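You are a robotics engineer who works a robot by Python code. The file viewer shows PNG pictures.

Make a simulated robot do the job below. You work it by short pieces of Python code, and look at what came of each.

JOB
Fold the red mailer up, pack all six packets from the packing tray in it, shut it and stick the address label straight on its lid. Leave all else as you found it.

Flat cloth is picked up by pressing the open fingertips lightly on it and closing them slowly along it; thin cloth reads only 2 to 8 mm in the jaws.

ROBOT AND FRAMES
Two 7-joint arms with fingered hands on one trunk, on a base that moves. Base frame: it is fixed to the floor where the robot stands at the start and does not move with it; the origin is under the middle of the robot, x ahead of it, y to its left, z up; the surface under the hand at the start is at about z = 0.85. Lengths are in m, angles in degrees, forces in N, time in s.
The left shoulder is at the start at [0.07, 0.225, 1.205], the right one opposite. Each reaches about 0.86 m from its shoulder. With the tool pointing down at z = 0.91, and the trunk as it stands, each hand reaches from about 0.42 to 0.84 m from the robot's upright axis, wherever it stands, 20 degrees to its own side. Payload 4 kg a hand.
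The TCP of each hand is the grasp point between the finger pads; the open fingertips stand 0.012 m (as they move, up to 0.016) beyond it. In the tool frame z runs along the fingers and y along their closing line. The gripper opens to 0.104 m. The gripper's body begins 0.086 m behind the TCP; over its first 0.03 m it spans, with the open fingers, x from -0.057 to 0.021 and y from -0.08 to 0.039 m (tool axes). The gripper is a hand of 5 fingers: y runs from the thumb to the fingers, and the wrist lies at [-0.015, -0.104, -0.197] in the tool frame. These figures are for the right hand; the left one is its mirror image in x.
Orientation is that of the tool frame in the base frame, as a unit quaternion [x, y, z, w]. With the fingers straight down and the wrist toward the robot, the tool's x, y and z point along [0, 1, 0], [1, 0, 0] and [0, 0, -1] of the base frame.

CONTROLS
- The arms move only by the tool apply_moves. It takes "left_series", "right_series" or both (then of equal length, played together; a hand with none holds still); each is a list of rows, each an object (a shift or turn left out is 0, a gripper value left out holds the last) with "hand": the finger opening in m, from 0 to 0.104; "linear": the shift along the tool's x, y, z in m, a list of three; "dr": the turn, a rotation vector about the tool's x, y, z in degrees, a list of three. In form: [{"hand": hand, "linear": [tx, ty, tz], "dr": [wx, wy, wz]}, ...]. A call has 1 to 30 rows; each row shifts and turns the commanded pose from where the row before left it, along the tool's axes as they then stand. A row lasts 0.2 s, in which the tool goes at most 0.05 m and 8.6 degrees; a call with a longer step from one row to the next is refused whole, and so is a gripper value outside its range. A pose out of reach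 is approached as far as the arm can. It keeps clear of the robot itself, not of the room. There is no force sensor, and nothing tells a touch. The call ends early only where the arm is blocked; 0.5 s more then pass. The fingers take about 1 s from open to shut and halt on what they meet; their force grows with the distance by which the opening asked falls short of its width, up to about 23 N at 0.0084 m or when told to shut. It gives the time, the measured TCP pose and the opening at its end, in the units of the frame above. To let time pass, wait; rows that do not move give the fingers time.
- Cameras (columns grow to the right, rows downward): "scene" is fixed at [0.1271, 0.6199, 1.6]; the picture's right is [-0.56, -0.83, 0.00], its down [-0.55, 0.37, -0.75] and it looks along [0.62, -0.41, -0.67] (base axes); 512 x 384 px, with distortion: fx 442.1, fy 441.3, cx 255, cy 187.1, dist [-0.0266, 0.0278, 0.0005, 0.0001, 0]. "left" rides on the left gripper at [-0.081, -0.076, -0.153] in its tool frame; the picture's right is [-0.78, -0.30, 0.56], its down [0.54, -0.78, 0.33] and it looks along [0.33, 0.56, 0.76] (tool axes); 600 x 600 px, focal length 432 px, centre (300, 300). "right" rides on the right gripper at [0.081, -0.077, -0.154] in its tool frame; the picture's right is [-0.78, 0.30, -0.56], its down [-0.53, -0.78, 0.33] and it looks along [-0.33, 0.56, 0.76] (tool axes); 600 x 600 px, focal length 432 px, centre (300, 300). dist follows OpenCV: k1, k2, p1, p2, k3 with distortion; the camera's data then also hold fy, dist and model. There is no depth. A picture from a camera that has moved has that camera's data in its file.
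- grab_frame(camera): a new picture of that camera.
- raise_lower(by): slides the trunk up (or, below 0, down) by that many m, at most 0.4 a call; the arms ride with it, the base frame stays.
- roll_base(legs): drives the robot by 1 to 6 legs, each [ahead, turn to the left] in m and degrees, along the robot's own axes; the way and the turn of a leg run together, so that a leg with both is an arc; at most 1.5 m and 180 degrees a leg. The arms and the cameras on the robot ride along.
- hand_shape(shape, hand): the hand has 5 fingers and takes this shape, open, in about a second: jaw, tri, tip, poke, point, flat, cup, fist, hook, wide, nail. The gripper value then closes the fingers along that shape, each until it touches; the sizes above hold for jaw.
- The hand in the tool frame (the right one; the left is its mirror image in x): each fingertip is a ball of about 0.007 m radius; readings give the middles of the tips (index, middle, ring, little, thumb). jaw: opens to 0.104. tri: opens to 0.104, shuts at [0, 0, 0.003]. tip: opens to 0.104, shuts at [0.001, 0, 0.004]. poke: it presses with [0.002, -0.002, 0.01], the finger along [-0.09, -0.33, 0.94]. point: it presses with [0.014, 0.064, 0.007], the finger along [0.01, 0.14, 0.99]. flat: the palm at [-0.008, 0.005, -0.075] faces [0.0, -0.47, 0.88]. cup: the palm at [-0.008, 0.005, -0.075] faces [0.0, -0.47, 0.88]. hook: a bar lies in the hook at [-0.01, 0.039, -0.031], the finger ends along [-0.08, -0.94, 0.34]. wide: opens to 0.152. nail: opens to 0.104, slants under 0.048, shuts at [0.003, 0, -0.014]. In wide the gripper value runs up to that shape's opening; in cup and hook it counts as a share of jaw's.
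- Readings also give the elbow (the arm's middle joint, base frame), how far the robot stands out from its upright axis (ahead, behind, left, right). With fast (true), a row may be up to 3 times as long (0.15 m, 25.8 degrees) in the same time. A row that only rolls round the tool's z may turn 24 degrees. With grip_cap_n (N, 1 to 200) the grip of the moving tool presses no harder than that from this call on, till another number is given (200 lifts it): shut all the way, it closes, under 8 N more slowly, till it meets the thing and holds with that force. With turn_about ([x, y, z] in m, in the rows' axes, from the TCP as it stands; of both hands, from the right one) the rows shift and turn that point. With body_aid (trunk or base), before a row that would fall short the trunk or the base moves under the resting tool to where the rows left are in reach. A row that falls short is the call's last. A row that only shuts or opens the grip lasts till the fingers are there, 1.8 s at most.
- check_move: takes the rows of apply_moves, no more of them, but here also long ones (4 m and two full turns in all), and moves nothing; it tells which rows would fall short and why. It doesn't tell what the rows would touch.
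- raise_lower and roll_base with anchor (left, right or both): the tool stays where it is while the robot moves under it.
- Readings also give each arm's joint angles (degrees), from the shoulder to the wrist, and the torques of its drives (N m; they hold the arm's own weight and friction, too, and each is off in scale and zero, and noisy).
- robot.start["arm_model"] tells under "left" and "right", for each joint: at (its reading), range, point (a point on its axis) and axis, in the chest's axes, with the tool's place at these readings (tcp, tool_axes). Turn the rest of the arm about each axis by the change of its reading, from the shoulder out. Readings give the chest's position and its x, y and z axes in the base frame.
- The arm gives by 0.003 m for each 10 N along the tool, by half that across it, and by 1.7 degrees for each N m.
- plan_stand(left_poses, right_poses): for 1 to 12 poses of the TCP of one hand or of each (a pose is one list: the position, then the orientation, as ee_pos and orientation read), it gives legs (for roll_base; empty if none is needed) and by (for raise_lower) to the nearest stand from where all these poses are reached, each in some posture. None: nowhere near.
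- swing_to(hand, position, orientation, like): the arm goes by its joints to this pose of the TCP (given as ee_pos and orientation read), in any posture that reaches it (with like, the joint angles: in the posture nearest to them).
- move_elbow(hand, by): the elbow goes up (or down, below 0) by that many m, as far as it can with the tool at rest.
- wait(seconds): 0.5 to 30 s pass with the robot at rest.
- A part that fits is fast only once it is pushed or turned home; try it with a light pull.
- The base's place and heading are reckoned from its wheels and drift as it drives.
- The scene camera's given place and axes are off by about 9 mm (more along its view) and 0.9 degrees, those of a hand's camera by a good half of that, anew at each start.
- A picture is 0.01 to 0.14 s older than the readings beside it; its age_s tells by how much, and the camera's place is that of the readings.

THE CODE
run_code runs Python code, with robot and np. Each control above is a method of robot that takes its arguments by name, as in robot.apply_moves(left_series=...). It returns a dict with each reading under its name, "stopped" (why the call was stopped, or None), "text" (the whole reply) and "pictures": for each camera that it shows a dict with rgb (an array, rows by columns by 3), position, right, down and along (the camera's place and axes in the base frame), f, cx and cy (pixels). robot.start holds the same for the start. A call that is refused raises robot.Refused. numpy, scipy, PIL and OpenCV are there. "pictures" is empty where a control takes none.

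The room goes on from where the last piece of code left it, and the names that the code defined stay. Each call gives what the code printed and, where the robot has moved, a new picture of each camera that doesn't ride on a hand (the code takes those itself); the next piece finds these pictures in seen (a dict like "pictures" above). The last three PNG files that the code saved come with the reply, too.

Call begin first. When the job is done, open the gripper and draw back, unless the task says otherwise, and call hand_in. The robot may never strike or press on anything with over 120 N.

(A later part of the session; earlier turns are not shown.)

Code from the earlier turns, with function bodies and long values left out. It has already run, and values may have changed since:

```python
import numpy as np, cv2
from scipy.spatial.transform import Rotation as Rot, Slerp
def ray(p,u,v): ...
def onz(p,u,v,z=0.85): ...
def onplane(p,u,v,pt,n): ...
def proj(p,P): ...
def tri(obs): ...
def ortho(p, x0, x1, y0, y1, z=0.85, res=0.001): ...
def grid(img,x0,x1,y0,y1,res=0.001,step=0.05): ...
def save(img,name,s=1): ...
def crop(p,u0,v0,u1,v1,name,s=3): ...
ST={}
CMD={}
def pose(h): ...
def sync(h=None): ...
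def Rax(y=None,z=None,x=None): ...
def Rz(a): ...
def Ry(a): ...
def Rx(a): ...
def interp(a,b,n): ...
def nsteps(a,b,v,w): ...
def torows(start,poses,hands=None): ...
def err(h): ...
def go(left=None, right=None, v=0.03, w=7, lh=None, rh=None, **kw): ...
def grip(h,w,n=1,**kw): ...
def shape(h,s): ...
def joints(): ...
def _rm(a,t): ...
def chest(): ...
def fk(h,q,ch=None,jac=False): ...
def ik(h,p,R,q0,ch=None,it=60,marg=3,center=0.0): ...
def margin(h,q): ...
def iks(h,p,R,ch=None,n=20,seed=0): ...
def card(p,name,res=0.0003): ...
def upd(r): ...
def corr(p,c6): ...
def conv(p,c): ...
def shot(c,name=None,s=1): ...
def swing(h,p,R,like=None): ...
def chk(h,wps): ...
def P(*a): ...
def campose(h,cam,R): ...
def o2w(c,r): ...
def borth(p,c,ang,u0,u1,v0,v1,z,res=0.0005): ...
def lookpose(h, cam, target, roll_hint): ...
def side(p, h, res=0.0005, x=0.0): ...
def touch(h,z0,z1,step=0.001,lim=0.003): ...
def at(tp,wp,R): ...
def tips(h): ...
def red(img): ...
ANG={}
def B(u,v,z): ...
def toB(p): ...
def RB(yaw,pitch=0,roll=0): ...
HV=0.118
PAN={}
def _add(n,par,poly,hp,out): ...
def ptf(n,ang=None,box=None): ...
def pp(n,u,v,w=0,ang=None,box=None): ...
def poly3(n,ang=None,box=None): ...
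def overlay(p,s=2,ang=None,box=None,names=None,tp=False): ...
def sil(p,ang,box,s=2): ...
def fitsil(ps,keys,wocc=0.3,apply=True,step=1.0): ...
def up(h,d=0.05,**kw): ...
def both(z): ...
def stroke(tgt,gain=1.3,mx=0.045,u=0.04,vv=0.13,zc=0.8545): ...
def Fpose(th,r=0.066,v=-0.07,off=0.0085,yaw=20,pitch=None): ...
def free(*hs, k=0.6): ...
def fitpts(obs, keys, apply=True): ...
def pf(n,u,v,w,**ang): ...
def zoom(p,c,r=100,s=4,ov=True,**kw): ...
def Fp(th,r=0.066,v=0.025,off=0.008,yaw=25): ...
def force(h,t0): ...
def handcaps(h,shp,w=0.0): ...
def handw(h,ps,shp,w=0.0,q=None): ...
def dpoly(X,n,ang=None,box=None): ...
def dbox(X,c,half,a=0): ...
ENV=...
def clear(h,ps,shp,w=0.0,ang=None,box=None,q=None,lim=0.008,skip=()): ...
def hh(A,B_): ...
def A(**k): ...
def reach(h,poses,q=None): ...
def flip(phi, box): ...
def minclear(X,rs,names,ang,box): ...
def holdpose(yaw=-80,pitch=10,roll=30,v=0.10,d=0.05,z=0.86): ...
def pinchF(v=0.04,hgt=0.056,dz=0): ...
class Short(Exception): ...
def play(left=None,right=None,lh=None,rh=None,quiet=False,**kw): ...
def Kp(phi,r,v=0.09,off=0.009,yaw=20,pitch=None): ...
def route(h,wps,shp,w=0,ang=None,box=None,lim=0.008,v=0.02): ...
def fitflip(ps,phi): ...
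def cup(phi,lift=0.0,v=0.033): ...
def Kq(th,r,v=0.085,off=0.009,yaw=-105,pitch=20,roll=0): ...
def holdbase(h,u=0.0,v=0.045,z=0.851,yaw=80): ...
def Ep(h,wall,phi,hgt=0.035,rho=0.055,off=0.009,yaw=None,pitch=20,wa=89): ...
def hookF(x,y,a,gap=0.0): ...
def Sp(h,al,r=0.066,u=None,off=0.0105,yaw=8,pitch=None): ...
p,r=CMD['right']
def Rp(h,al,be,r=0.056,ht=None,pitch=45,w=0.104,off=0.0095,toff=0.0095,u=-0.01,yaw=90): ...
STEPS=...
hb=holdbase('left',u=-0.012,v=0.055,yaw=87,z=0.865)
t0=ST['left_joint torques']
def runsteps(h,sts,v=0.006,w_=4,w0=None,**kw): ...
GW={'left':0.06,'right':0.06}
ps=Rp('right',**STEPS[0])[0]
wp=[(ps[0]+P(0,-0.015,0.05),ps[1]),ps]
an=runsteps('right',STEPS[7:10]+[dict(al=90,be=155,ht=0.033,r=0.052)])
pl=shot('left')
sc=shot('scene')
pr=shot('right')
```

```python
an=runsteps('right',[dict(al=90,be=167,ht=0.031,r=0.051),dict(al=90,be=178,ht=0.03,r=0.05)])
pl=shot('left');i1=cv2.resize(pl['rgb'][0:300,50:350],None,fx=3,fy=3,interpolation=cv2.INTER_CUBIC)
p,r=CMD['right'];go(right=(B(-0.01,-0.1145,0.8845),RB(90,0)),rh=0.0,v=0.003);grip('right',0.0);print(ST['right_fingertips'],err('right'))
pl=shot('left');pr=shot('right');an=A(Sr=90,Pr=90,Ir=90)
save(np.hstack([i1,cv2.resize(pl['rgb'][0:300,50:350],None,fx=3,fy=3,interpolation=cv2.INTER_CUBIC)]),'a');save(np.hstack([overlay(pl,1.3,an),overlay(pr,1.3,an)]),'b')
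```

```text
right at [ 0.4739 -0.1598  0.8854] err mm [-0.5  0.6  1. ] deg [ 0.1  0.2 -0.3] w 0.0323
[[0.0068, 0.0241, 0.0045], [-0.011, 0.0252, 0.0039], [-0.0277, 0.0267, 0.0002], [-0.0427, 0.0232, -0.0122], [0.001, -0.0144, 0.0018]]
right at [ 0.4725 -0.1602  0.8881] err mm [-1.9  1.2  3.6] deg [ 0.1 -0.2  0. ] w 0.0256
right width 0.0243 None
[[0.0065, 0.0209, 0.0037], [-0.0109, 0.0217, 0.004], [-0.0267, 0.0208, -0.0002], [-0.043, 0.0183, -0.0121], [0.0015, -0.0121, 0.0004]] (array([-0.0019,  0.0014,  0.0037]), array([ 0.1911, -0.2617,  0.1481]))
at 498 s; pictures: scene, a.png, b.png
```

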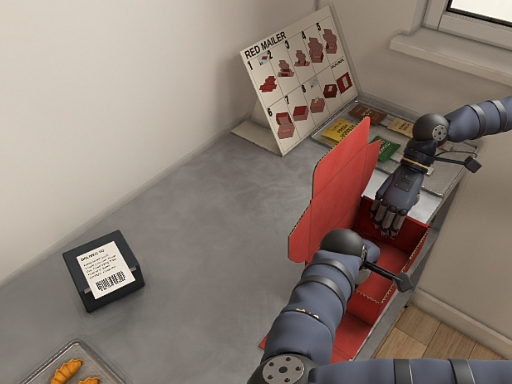

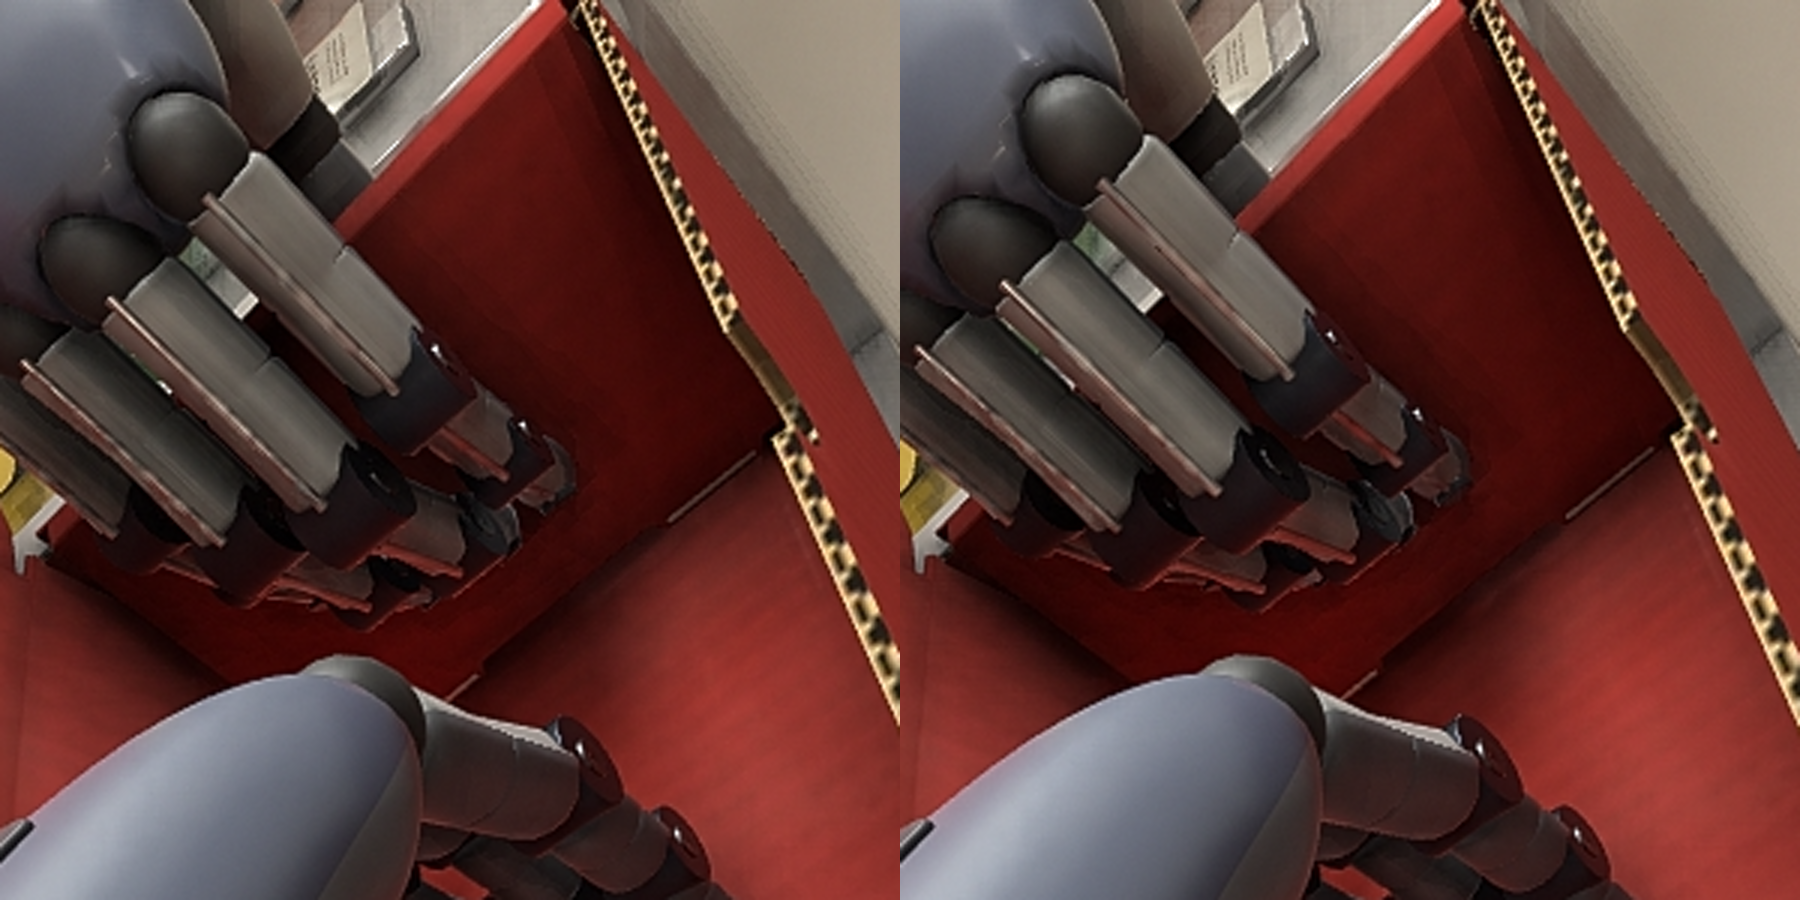

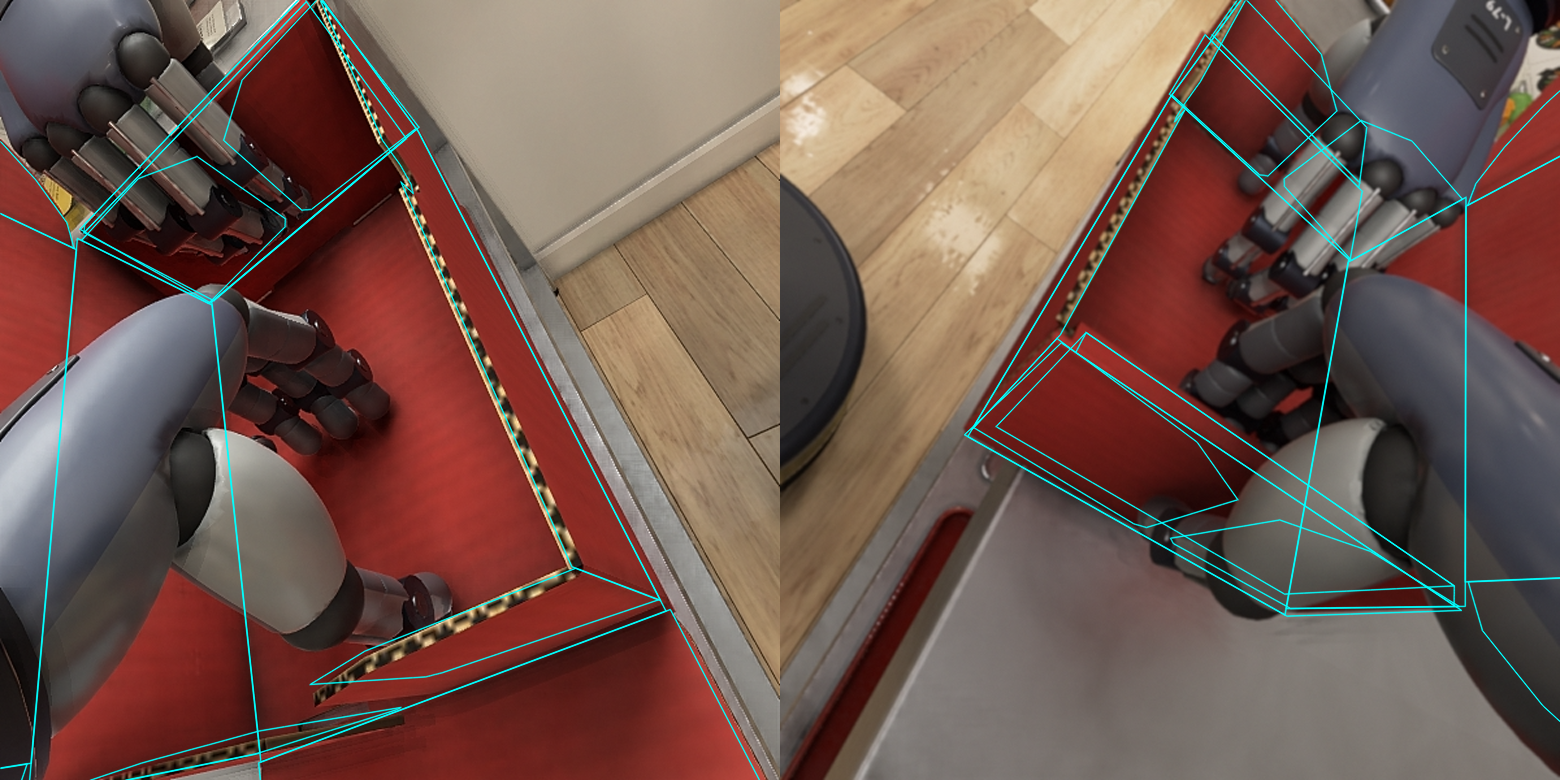

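```python
for px in ((50+668/3,522/3),(50+755/3,453/3)): print(toB(onz(pl,*px,0.8535)))
print([toB(t) for t in tips('right')])
g=lambda im:np.clip(255*(im/255.)**0.6,0,255).astype(np.uint8)
save(np.hstack([g(cv2.resize(pr['rgb'][200:350,150:300],None,fx=5,fy=5,interpolation=cv2.INTER_CUBIC)),g(cv2.resize(pl['rgb'][100:250,180:330],None,fx=5,fy=5,interpolation=cv2.INTER_CUBIC))]),'a')
print(ST['right_joint torques'])
```

```text
[-0.0285 -0.0854  0.8535]
[-0.0521 -0.0852  0.8535]
[array([-0.0185, -0.0922,  0.8845]), array([-0.0011, -0.0913,  0.8843]), array([ 0.0147, -0.0922,  0.8886]), array([ 0.031 , -0.0947,  0.9006]), array([-0.0134, -0.1252,  0.8878])]
[14.07, 6.84, 6.04, -0.2, -0.28, 0.24, -0.2]
at 498 s; pictures: a.png
```

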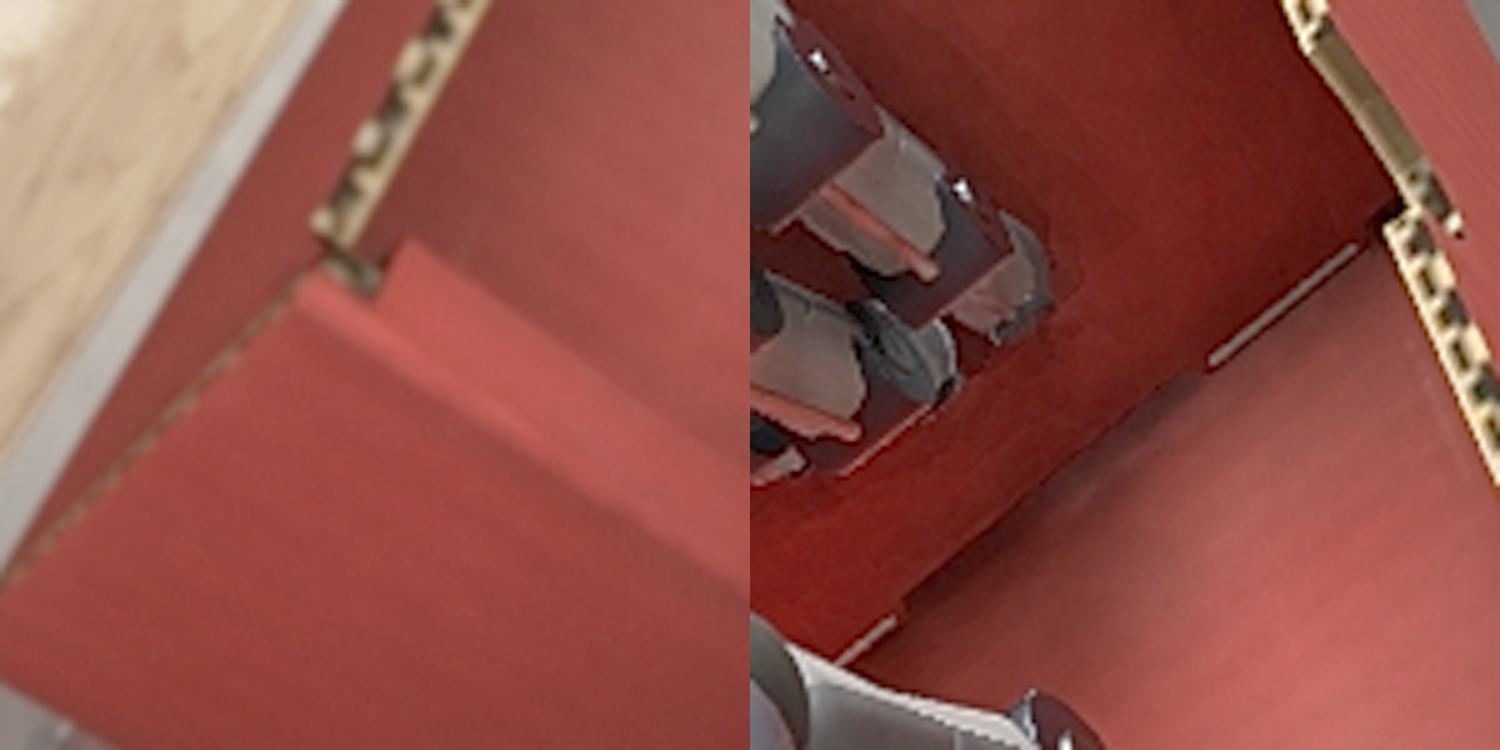

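```python
def tabv(p):
    # white strip on the front tab
    return None
def st_(tag):
    t=[toB(x) for x in tips('right')];print(tag,'w',ST['right_gripper_width'],'idx',t[0],'mid',t[1],'th',t[4],'err',(err('right')[0]*1000).round(1),'Lerr',(err('left')[0]*1000).round(1))
ims=[]
for pi,z in ((0,0.888),(6,0.889),(12,0.890)):
    go(right=(B(-0.01,-0.1135,z),RB(90,pi)),v=0.002,w=2,quiet=True);st_(pi)
    pl=shot('left');ims.append(g(cv2.resize(pl['rgb'][100:250,180:330],None,fx=4,fy=4,interpolation=cv2.INTER_CUBIC)))
save(np.hstack(ims),'a')
```

```text
0 w 0.0207 idx [-0.0167 -0.0951  0.8818] mid [-0.0007 -0.0943  0.8837] th [-0.0117 -0.1247  0.8857] err [-1.5 -0.6 -1.7] Lerr [ 1.9 -1.8 12.2]
6 w 0.013 idx [-0.0168 -0.1047  0.8874] mid [-0.0004 -0.1034  0.8878] th [-0.0124 -0.1239  0.8875] err [-0.9 -3.1  0. ] Lerr [ 2.2 -3.  11.6]
12 w 0.0119 idx [-0.0153 -0.1047  0.8887] mid [ 0.0011 -0.1034  0.8892] th [-0.0086 -0.123   0.887 ] err [ 0.7 -3.2 -0.9] Lerr [ 2.2 -3.1 11.9]
at 502 s; pictures: scene, a.png
```

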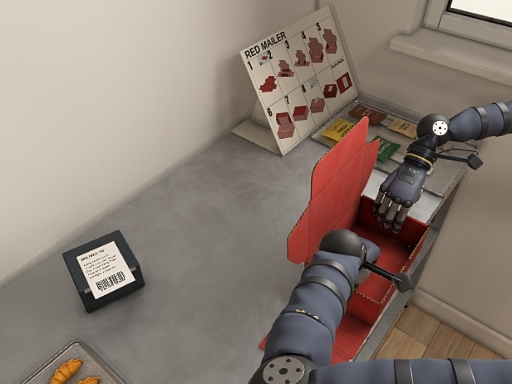

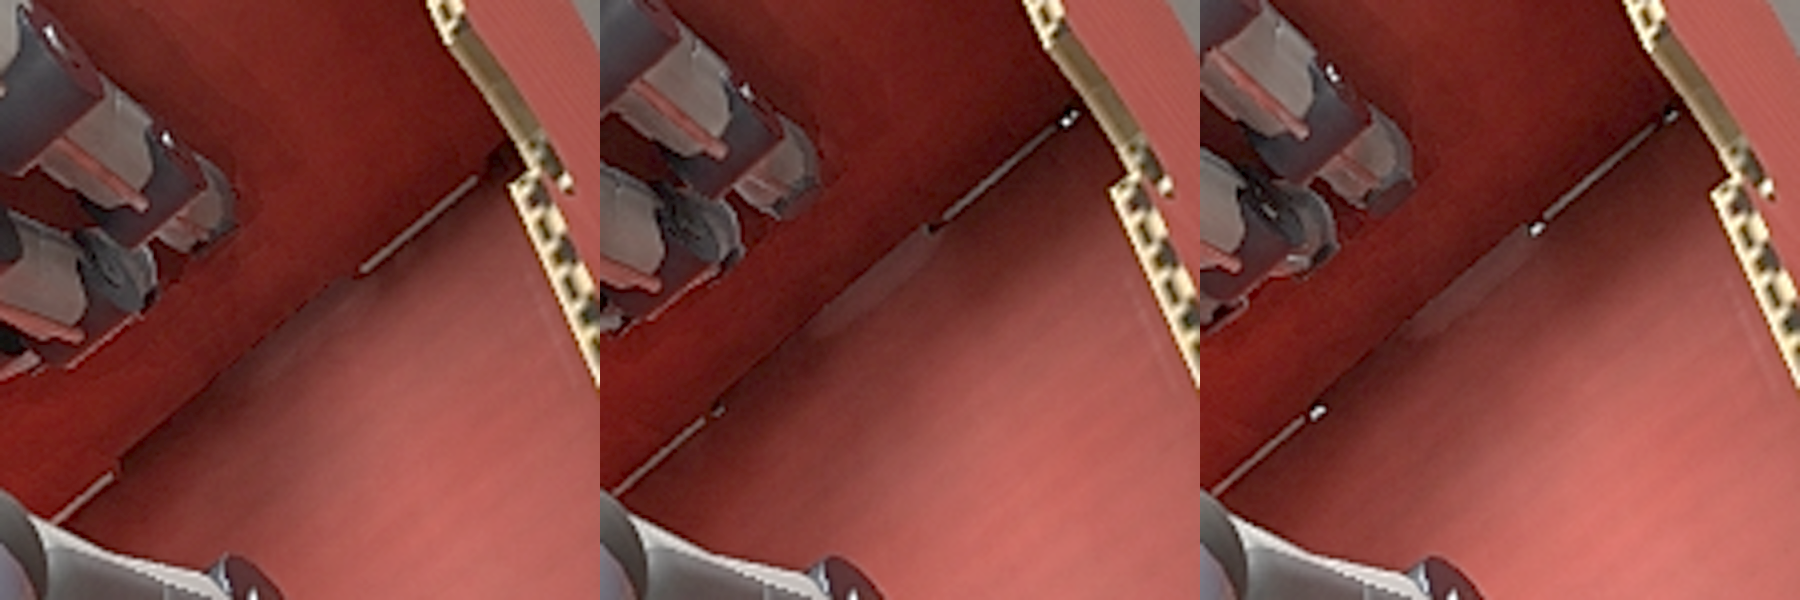

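```python
go(right=(B(-0.01,-0.1145,0.886),RB(90,-3)),v=0.002,w=2.5,quiet=True);st_('seat')
pl=shot('left');i1=g(cv2.resize(pl['rgb'][100:250,180:330],None,fx=4,fy=4,interpolation=cv2.INTER_CUBIC))
go(right=(B(-0.01,-0.1145,0.888),RB(90,0)),v=0.002,w=2.5,quiet=True)
play(right=[CMD['right']]*6,rh=[0.008,0.014,0.02,0.028,0.036,0.045]);st_('open')
upd(robot.wait(seconds=1))
pl=shot('left');pr=shot('right');i2=g(cv2.resize(pl['rgb'][100:250,180:330],None,fx=4,fy=4,interpolation=cv2.INTER_CUBIC))
save(np.hstack([i1,i2]),'a');save(np.hstack([overlay(pl,1.3,an),overlay(pr,1.3,an)]),'b')
```

```text
seat w 0.0118 idx [-0.0146 -0.1039  0.8834] mid [ 0.0022 -0.1028  0.8839] th [-0.0079 -0.1223  0.8858] err [ 1.3 -1.2  0.3] Lerr [ 1.4 -2.1 12.5]
right at [ 0.4735 -0.1615  0.8878] err mm [-0.9 -0.1 -0.2] deg [-0.  -0.  -0.3] w 0.0431
open w 0.0431 idx [-0.0171 -0.0843  0.8837] mid [ 0.0003 -0.0848  0.8832] th [-0.0113 -0.1453  0.8847] err [-0.9 -0.1 -0.2] Lerr [ 1.1 -2.  12.6]
at 508 s; pictures: scene, a.png, b.png
```

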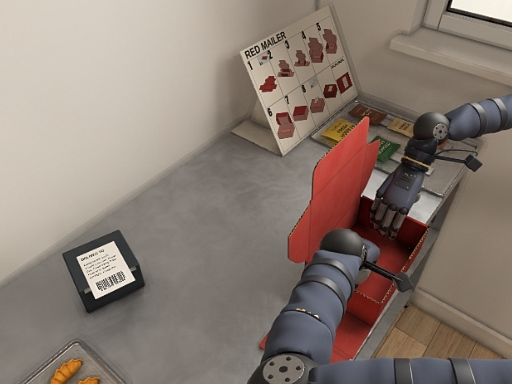

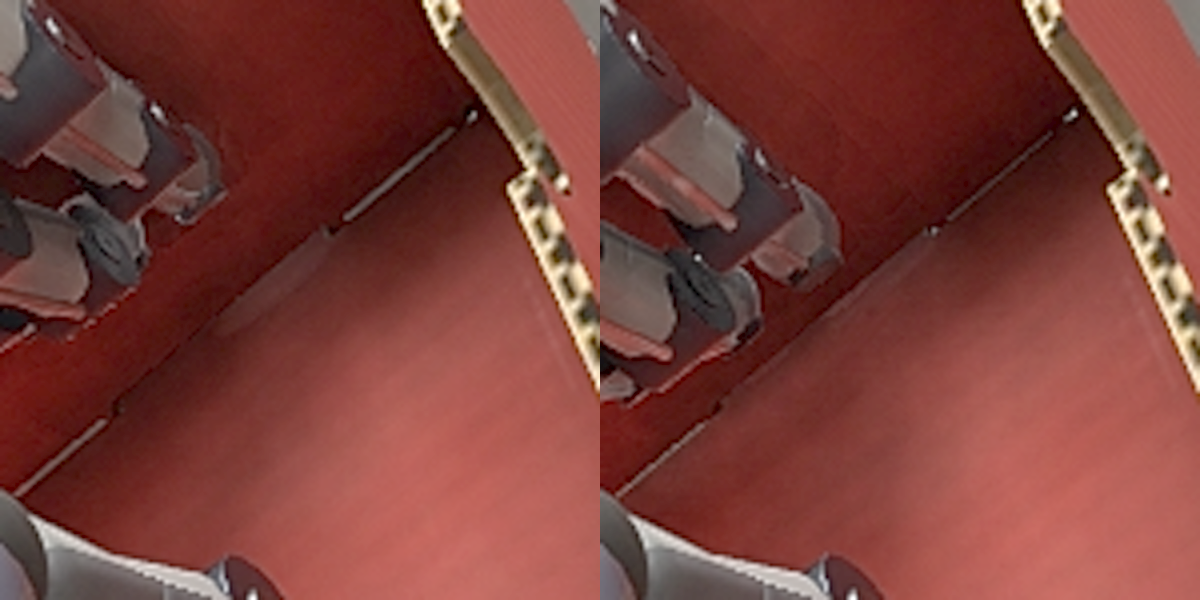

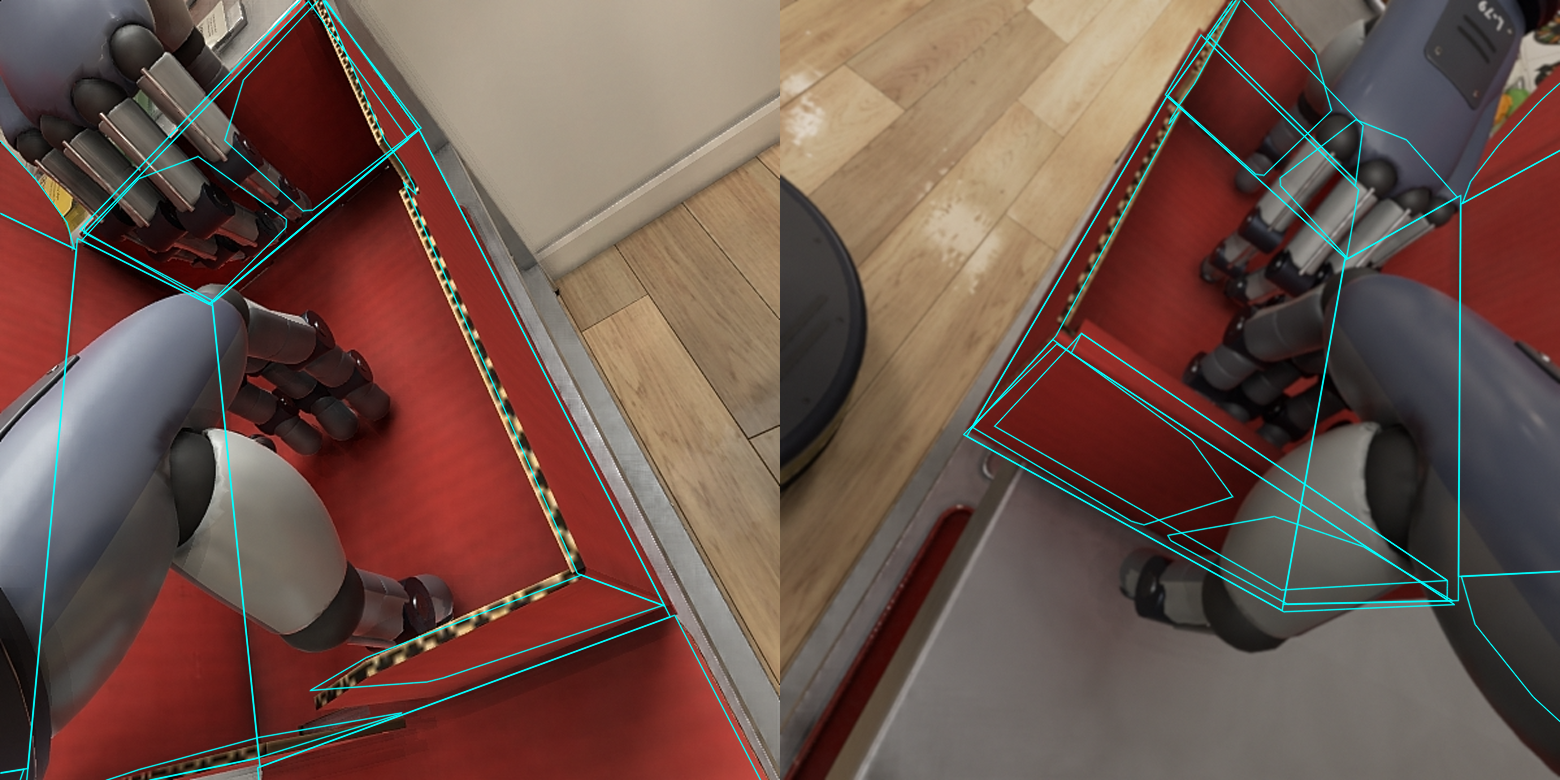

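```python
ANG.update(Sr=90,Pr=90,Ir=90,Fer=90,Ker=90)
up('right',0.09,v=0.015);free('right')
go(left=holdbase('left',u=-0.012,v=0.048,yaw=87,z=0.875),v=0.006,quiet=True);free('left');up('left',0.10,v=0.02)
go(left=(P(0.46,0.22,1.0),RB(-60,20)));free('left');joints()
grip('right',0.09)
sc=shot('scene');fitsil([sc],['x','y','a','K'],wocc=0.1,apply=False)
wp=[holdbase('right',u=-0.015,v=0.005,yaw=87,z=0.98),holdbase('right',u=-0.015,v=0.005,yaw=87,z=0.872)];route('right',wp,'jaw',0.09)
go(right=wp,v=0.02);free('right',k=0.8)
shape('left','point')
wl=[(P(0.36,0.21,0.91),RB(-20,48)),Sp('left',0,r=0.061,u=-0.115,off=-0.01,pitch=60),Sp('left',0,r=0.061,u=-0.10,off=0.017),Sp('left',0,r=0.061,off=0.017)]
route('left',wl,'point');print(chk('left',wl+[Sp('left',al,r=0.061) for al in (15,30,60,90)]))
pr=shot('right');sc=shot('scene');save(overlay(pr,1.3),'a');save(overlay(sc,3)[300:1152,600:1450],'b')
```

```text
right at [ 0.4732 -0.1612  0.9788] err mm [-1.2  0.2  0.8] deg [-0.  -0.  -0.3] w 0.0431
left at [0.4696 0.0002 0.9749] err mm [-0.6 -0.9  0.1] deg [-0.   0.  -0.1] w 0.0589
left at [0.4592 0.22   1.0015] err mm [-0.8 -0.   1.5] deg [-0.1 -0.2  0.2] w 0.0589
L [72.7, 87.2, -92.0, 127.5, -64.5, 24.1, 134.7] elb [0.1546 0.5562 1.2329]
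R [61.4, 59.6, -68.0, 114.7, -79.6, 64.5, 136.9] elb [ 0.2869 -0.4997  1.1619]
right width 0.0901 None
fit {'x': 0.4833, 'y': -0.0464, 'a': 0.8609, 'K': 86.2563} 3279
right every row is in reach
right at [ 0.4671 -0.054   0.8723] err mm [-1.  -2.   0.3] deg [0.3 0.2 0. ] w 0.0901
  seg 3 [0.373 0.148 0.777] indextip/Sl:7
  seg 3 [0.389 0.148 0.777] index/Sl:-4 indextip/Sl:-2
left every row is in reach
every row is in reach
at 520 s; pictures: scene, a.png, b.png
```

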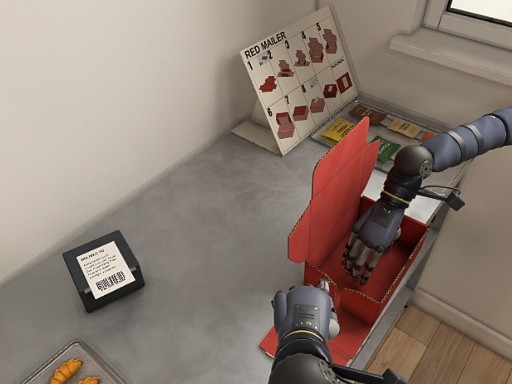

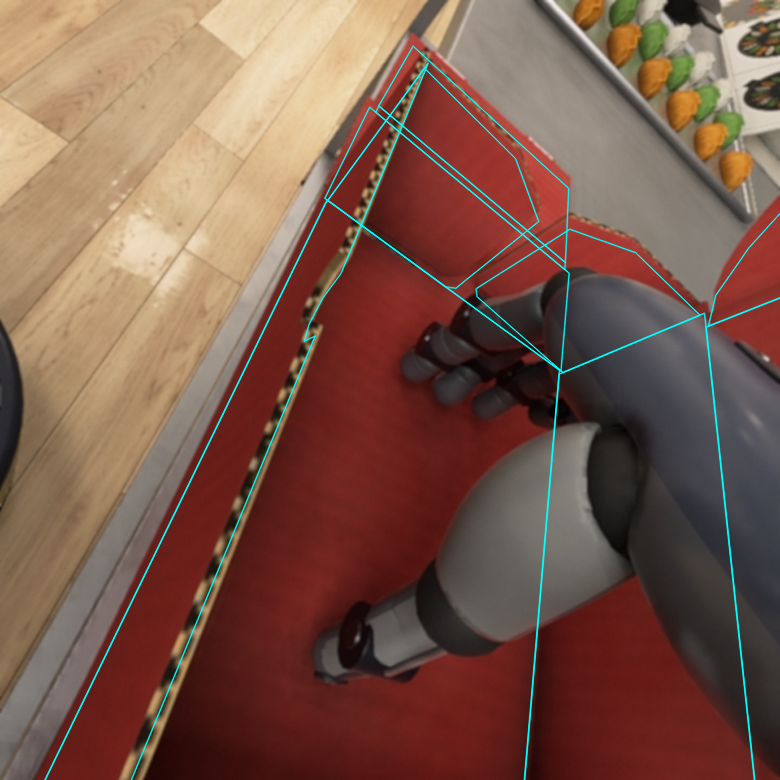

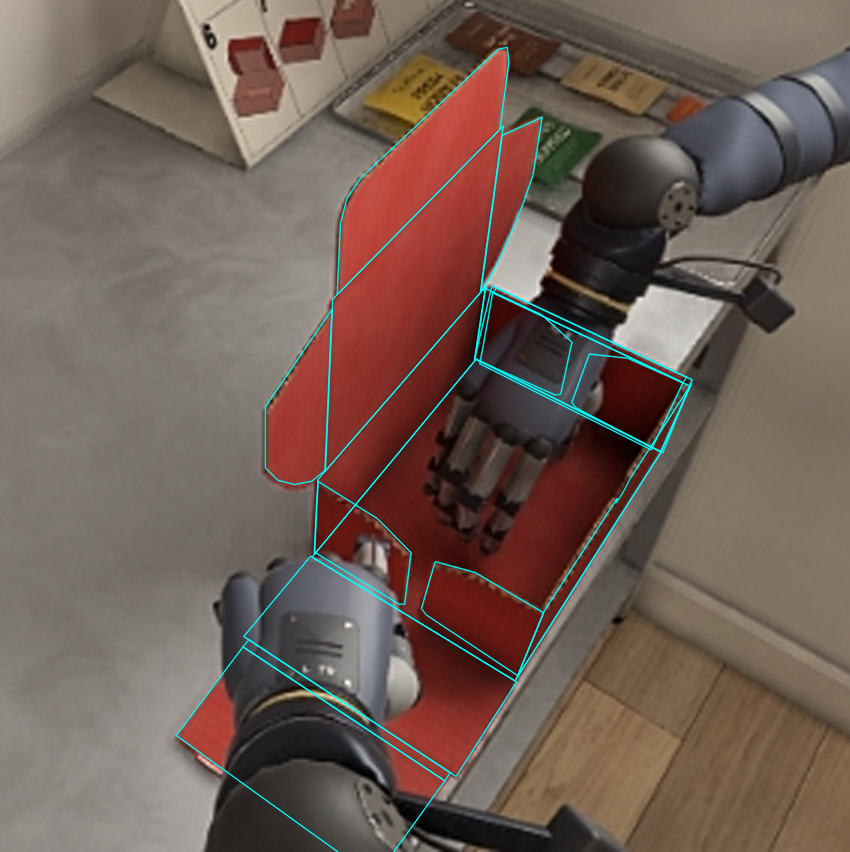

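```python
t0=ST['right_joint torques'];go(right=holdbase('right',u=-0.015,v=0.005,yaw=87,z=0.851),v=0.005);print(force('right',t0))
go(left=wl[:2],v=0.025);free('left',k=0.8)
go(left=wl[2:],v=0.012)
go(left=[Sp('left',al,r=0.061,off=o) for al,o in ((7,0.017),(15,0.017),(30,0.016),(45,0.014),(60,0.012),(70,0.011),(80,0.0095),(91,0.009))],v=0.007,w=4)
pl=shot('left');sc=shot('scene');pr=shot('right');a_=A(Sl=90,Kel=90,Fel=90)
save(np.hstack([overlay(pl,1.3,a_),overlay(pr,1.3,a_)]),'a');save(overlay(sc,3,a_)[300:1152,600:1450],'b');joints()
```

```text
right at [ 0.4678 -0.0488  0.8643] err mm [-0.3  3.2 13.3] deg [ 0.  -0.5 -0.2] w 0.0896
[-0.7311  0.2174 21.6961]
left at [0.3366 0.1499 0.8065] err mm [ 0.3  1.4 -0.7] deg [-0.1  0.1 -0.1] w 0.0
left at [0.3903 0.1502 0.7779] err mm [1.2 1.8 0.7] deg [-0.1  0.3 -0.1] w 0.0
left at [0.4015 0.115  0.8723] err mm [ 0.3  0.8 -0.1] deg [0.  0.1 0.1] w 0.096
L [28.1, 61.7, -97.8, 130.2, -66.3, -53.7, 107.1] elb [0.1982 0.5058 1.087 ]
R [53.6, 42.1, -78.7, 107.9, -101.4, 50.2, 149.8] elb [ 0.3352 -0.4283  1.0931]
at 532 s; pictures: scene, a.png, b.png
```

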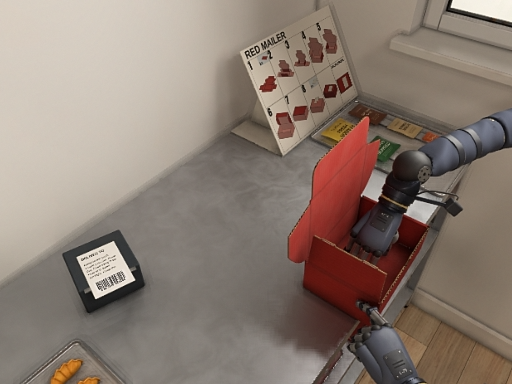

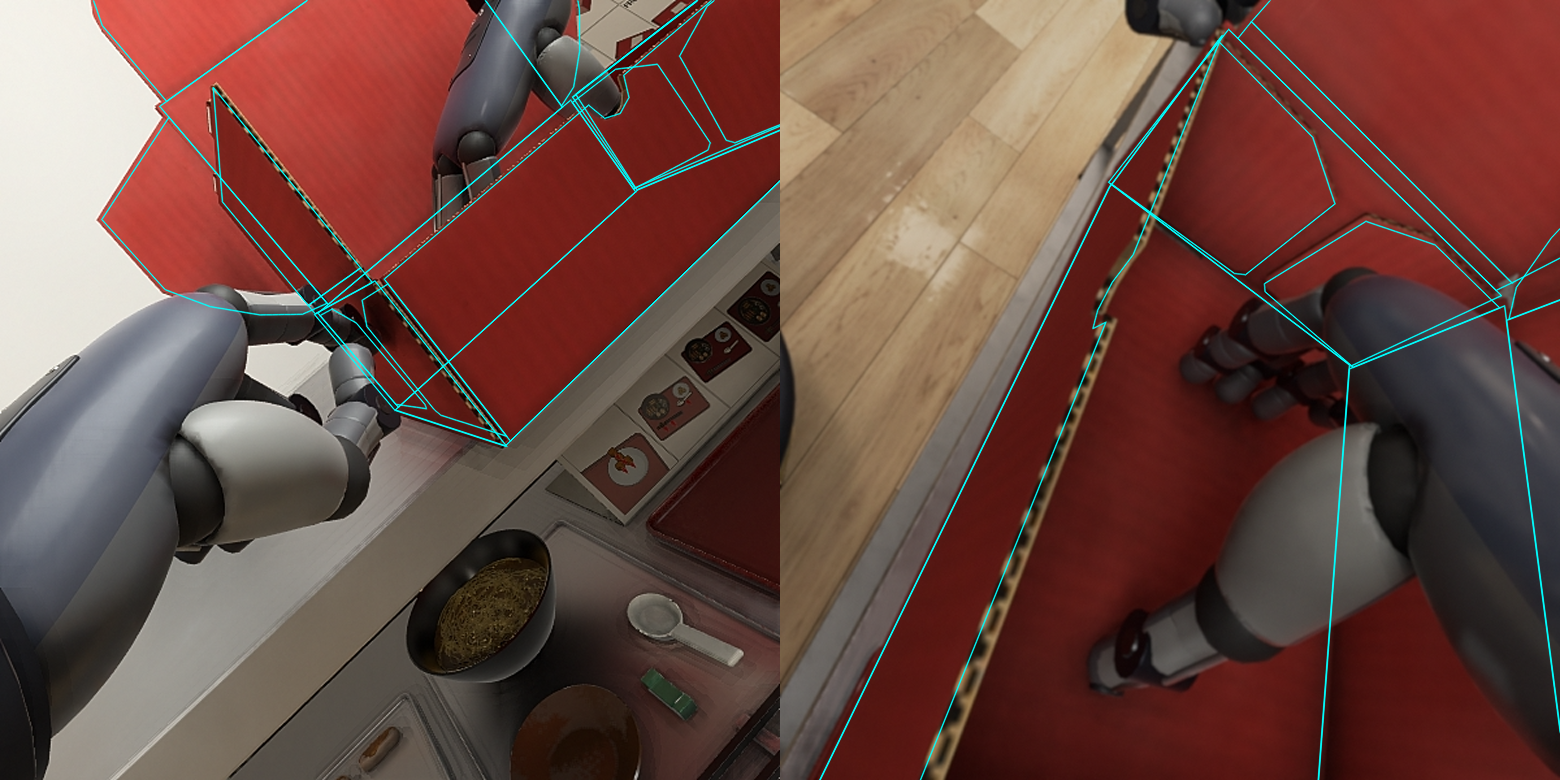

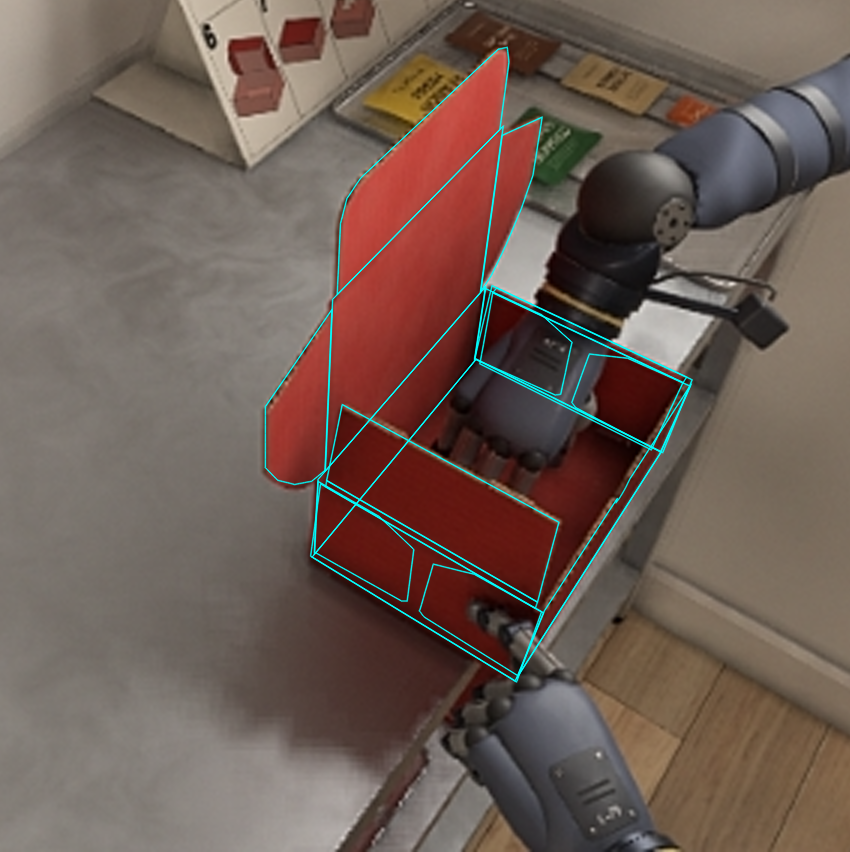

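```python
ANG.update(Kel=88,Fel=90,F=90)
go(left=[Sp('left',al,r=0.061,off=o) for al,o in ((75,0.011),(60,0.012),(45,0.016))],v=0.008,w=5,quiet=True)
p,r=CMD['left'];go(left=[(p+P(-0.035,0.03,0.0),r),(P(0.40,0.28,0.96),RB(-45,45))],v=0.02);free('left')
go(right=holdbase('right',u=-0.015,v=0.005,yaw=87,z=0.874),v=0.006,quiet=True);free('right');grip('right',0.06)
go(right=holdbase('right',u=-0.012,v=0.047,yaw=87,z=0.872),quiet=True);free('right')
print(clear('right',holdbase('right',u=-0.012,v=0.047,yaw=87,z=0.865),'jaw',0.06,lim=0.004,skip=('indextip','middletip','ringtip','thumbtip')))
shape('left','jaw');grip('left',0.06);GW['left']=0.06;ANG['Sl']=53
ps=Rp('left',**STEPS[0])[0];wp=[(ps[0]+P(0,0.015,0.05),ps[1]),ps];route('left',wp,'jaw',0.06);print(chk('left',wp+[Rp('left',**st)[0] for st in STEPS[1:]]))
t0=ST['right_joint torques'];go(right=holdbase('right',u=-0.012,v=0.047,yaw=87,z=0.852),v=0.005);print(force('right',t0))
go(left=wp,v=0.02);free('left',k=0.8);joints()
sc=shot('scene');s0=overlay(sc,3)[600:1152,700:1300]
an=runsteps('left',STEPS[1:7])
pl=shot('left');sc=shot('scene');pr=shot('right')
save(np.hstack([overlay(pl,1.3,an),overlay(pr,1.3,an)]),'a');save(np.hstack([s0,overlay(sc,3,an)[600:1152,700:1300]]),'b')
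```

```text
left at [0.3995 0.2788 0.9607] err mm [-0.5 -1.2  0.7] deg [-0.1 -0.  -0.3] w 0.096
right width 0.0603 None

left width 0.0591 None
left left hand would fall short: row 1, 2 (row 1: joint 1, 7 at its end (1 is at the shoulder); short by 0.061 m and 31.0 degrees; another posture of the arm reaches the last pose; with body_aid the robot looks for a place from which the rows are in reach)
left hand would fall short: row 1, 2, 3, 4, 5, 6, 7, 8, 9, 10, 11, 12, 13 (row 1: joint 1, 7 at its end (1 is at the shoulder); short by 0.061 m and 31.0 degrees; another posture of the arm reaches the last pose; with body_aid the robot looks for a place from which the rows are in reach)
right at [ 0.4726 -0.0918  0.8645] err mm [ 1.   2.2 12.5] deg [-0.6 -0.2 -0.1] w 0.0601
[-1.4341 -0.4467 26.5238]
Traceback (most recent call last):
  File "code91", line 11, in <module>
    go(left=wp,v=0.02);free('left',k=0.8);joints()
    ~~^^^^^^^^^^^^^^^^
Short: not moved: left hand would fall short: row 3, 4, 5, 6, 7, 8, 9, 10 (row 3: joint 1, 7 at its end (1 is at the shoulder); short by 0.011 m and 5.0 degrees; another posture of the arm reaches the last pose; with body_aid the robot looks for a place from which the rows are in reach)
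left
at 547 s; pictures: scene
```

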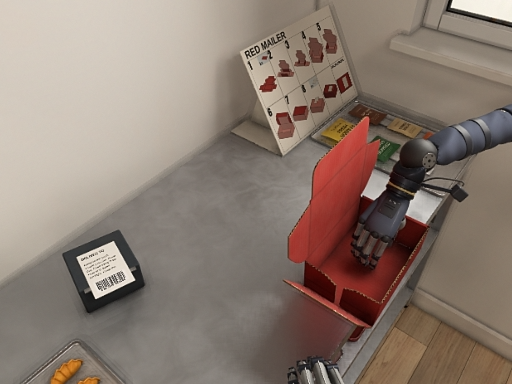

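```python
joints()
seq=[Rp('left',**st)[0] for st in STEPS]
ps=seq[0];ptop=(ps[0]+P(-0.02,0.06,0.16),ps[1])
for q,mg,pts in iks('left',*ptop,n=30):
    qs=reach('left',[wp[0]]+seq,q);print(q.round(0),round(mg),pts[3].round(2),'minmargin',round(min(margin('left',x[0]) for x in qs)),'err',round(max(x[1] for x in qs),4),qs[-1][0].round(0))
```

```text
L [-41.6, 110.1, -29.1, 123.7, -110.3, -59.3, 169.7] elb [0.1982 0.5366 1.3128]
R [52.4, 47.6, -76.8, 107.8, -96.4, 50.9, 142.6] elb [ 0.3095 -0.4558  1.1077]
[ 66.  82. -86.  97.  -1.  74.  70.] 41 [0.18 0.55 1.22] minmargin 24 err 0.0 [ 58.  43. -80. 108. -97.  54. 148.]
[ 43.  80. -60.  97.  -6.  74.  74.] 41 [0.17 0.55 1.2 ] minmargin 24 err 0.0 [ 58.  43. -80. 108. -98.  54. 148.]
[ 24.  77. -37.  97. -12.  75.  80.] 40 [0.16 0.54 1.18] minmargin 24 err 0.0 [ 57.  43. -79. 108. -98.  55. 148.]
[  7.  58.  -1.  97. -33.  83. 100.] 32 [0.16 0.51 1.08] minmargin 24 err 0.0 [ 57.  43. -78. 108. -98.  55. 148.]
[  9.  42.  12.  97. 132. -94. -67.] 21 [0.17 0.45 1.01] minmargin 24 err 0.0 [ 44.  39. -62. 108.  76. -66. -35.]
[-49. 115.   9.  97.  25.  79.  46.] 17 [0.24 0.52 1.33] minmargin 3 err 0.1516 [-63. 144.  31. 119. -34.  10. 111.]
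[ -48.  122.    2.   97. -148.  -82. -140.] 16 [0.26 0.51 1.35] minmargin 3 err 0.1598 [ -63.  144.   26.  121. -161.   -6. -125.]
at 547 s; pictures: none, as the robot has not moved
```

```python
pA=(P(0.44,0.40,1.10),RB(-35,30));print(chk('left',pA))
pB=(P(0.46,0.36,1.12),RB(-55,25))
for q,mg,pts in iks('left',*pB,n=30):
    qs=reach('left',interp(pB,ptop,4)+[wp[0]]+seq,q);print(q.round(0),round(mg),pts[3].round(2),'minmargin',round(min(margin('left',x[0]) for x in qs)),'err',round(max(x[1] for x in qs),4),qs[-1][0].round(0))
```

```text
left hand would fall short: row 1 (row 1: joint 2, 7 at its end (1 is at the shoulder); short by 0.131 m and 12.0 degrees; another posture of the arm reaches the last pose; with body_aid the robot looks for a place from which the rows are in reach)
[ 21. 115. -40. 114.  -1.  43.  85.] 30 [0.08 0.53 1.37] minmargin 24 err 0.0 [ 57.  43. -79. 108. -98.  55. 148.]
[ -8.  59.  36. 114. 111. -79. -40.] 30 [0.11 0.51 1.08] minmargin 21 err 0.0 [ 44.  39. -62. 108.  76. -66. -35.]
[ 69. 104. -72. 114. -31.  48. 112.] 30 [0.06 0.55 1.27] minmargin 24 err 0.0 [ 58.  43. -80. 108. -97.  54. 148.]
[-22.  67.  41. 114. -61.  69. 135.] 30 [0.08 0.53 1.13] minmargin 24 err 0.0 [ 57.  43. -79. 108. -98.  55. 148.]
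[139.  11. 127. 114.  78.  94.  25.] 20 [0.33 0.31 1.48] minmargin 3 err 0.1165 [ 98. -20. 144.  90.  95.  85.  21.]
[ 140.   12.  128.  114. -103.  -92. -154.] 18 [0.33 0.31 1.49] minmargin 3 err 0.1165 [  98.  -20.  144.   90.  -85.  -85. -159.]
[  -4.  134.  -36.  114. -143.  -51. -127.] 13 [0.15 0.47 1.47] minmargin 3 err 0.162 [ -63.  144.   26.  121. -161.   -6. -125.]
[ 156.  112. -137.  114.  120.  -67.  -46.] 10 [0.08 0.54 1.14] minmargin 3 err 0.1524 [ 44.  39. -62. 108.  76. -66. -35.]
at 547 s; pictures: scene
```

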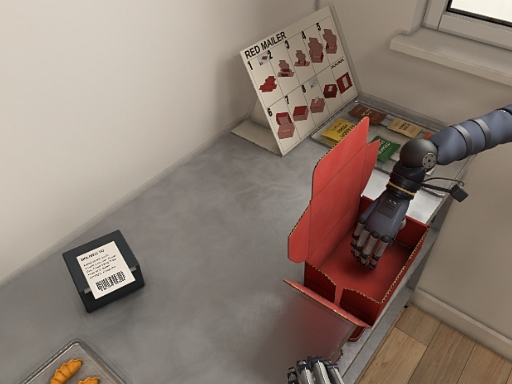

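```python
def simswing(h,q1,shp,w,q0=None):
    q0=np.array(ST[h+'_joint angles']) if q0 is None else q0;mn=9;lo=9;ext=[]
    for t in np.linspace(0,1,21):
        q=q0+(np.array(q1)-q0)*t;p,R,pts=fk(h,q);X,rs,ns=handw(h,(p,Rot.from_matrix(R)),shp,w,q)
        mn=min(mn,minclear(X,rs,list(PAN)+list(ENV),None,None));ext.append(p)
    ext=np.array(ext);return round(mn,3),ext.min(0).round(2),ext.max(0).round(2)
cands=iks('left',*pB,n=30)
for q,mg,pts in cands[:4]: print(q.round(0),simswing('left',q,'jaw',0.06))
for pp_ in [(P(0.36,0.33,0.97),RB(-25,45)),(P(0.40,0.36,0.97),RB(-20,35)),(P(0.45,0.36,1.0),RB(-10,30))]: print(chk('left',pp_))
```

```text
[ 21. 115. -40. 114.  -1.  43.  85.] (np.float64(0.06), array([0.4 , 0.28, 0.93]), array([0.48, 0.44, 1.12]))
[ -8.  59.  36. 114. 111. -79. -40.] (np.float64(0.078), array([0.4 , 0.28, 0.96]), array([0.56, 0.57, 1.12]))
[ 69. 104. -72. 114. -31.  48. 112.] (np.float64(0.073), array([0.4 , 0.28, 0.95]), array([0.49, 0.44, 1.12]))
[-22.  67.  41. 114. -61.  69. 135.] (np.float64(0.066), array([0.4 , 0.28, 0.95]), array([0.54, 0.36, 1.12]))
every row is in reach
every row is in reach
every row is in reach
at 547 s; pictures: scene
```

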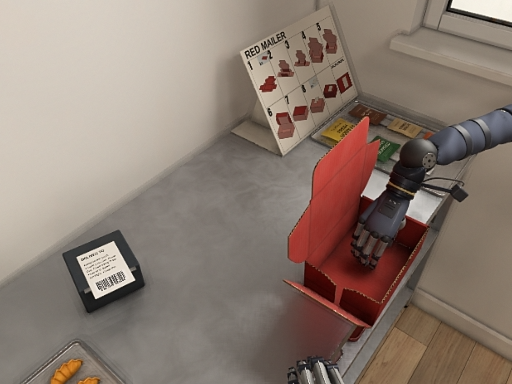

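```python
swing('left',*pB,like=cands[1][0]);free('left',k=0.8);print(err('right'),ST['chest position'])
wp=[ptop,(ps[0]+P(0,0.015,0.05),ps[1]),ps];route('left',wp,'jaw',0.06);print(chk('left',wp+seq[1:]))
```

```text
None left err [-0.0008  0.0008  0.0008] [ 0.0162 -0.2    -0.0698] [-22.4, 66.7, 42.1, 114.2, 119.4, -68.6, -45.0]
(array([0.0013, 0.0015, 0.0123]), array([-0.7299, -0.1936, -0.2098])) [0.0465 0.0007 1.2441]
left every row is in reach
every row is in reach
at 553 s; pictures: scene
```

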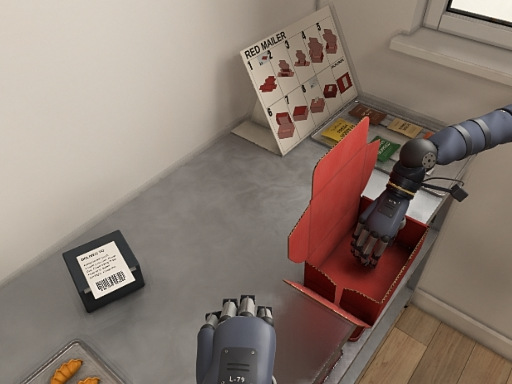

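```python
go(left=wp,v=0.02);free('left',k=0.8);joints()
sc=shot('scene');s0=overlay(sc,3)[600:1152,700:1300]
an=runsteps('left',STEPS[1:7])
pl=shot('left');sc=shot('scene');pr=shot('right')
save(np.hstack([overlay(pl,1.3,an),overlay(pr,1.3,an)]),'a');save(np.hstack([s0,overlay(sc,3,an)[600:1152,700:1300]]),'b')
```

```text
left at [0.4706 0.207  0.917 ] err mm [ 0.6 -0.3 -0.9] deg [-0.2  0.2  0.1] w 0.0591
L [9.0, 40.1, -12.5, 82.2, 130.5, -85.0, -94.7] elb [0.1776 0.4354 0.997 ]
R [52.4, 47.7, -76.8, 107.8, -96.3, 50.9, 142.5] elb [ 0.3126 -0.4556  1.1073]
left at [0.4724 0.0495 0.9281] err mm [0.5 0.4 0.1] deg [ 0.2 -0.2  0.3] w 0.0854
[[-0.0067, 0.0462, 0.0052], [0.0109, 0.0479, 0.0037], [0.0278, 0.0464, 0.0004], [0.0433, 0.0472, -0.0134], [-0.0001, -0.0447, 0.0038]]
at 563 s; pictures: scene, a.png, b.png
```

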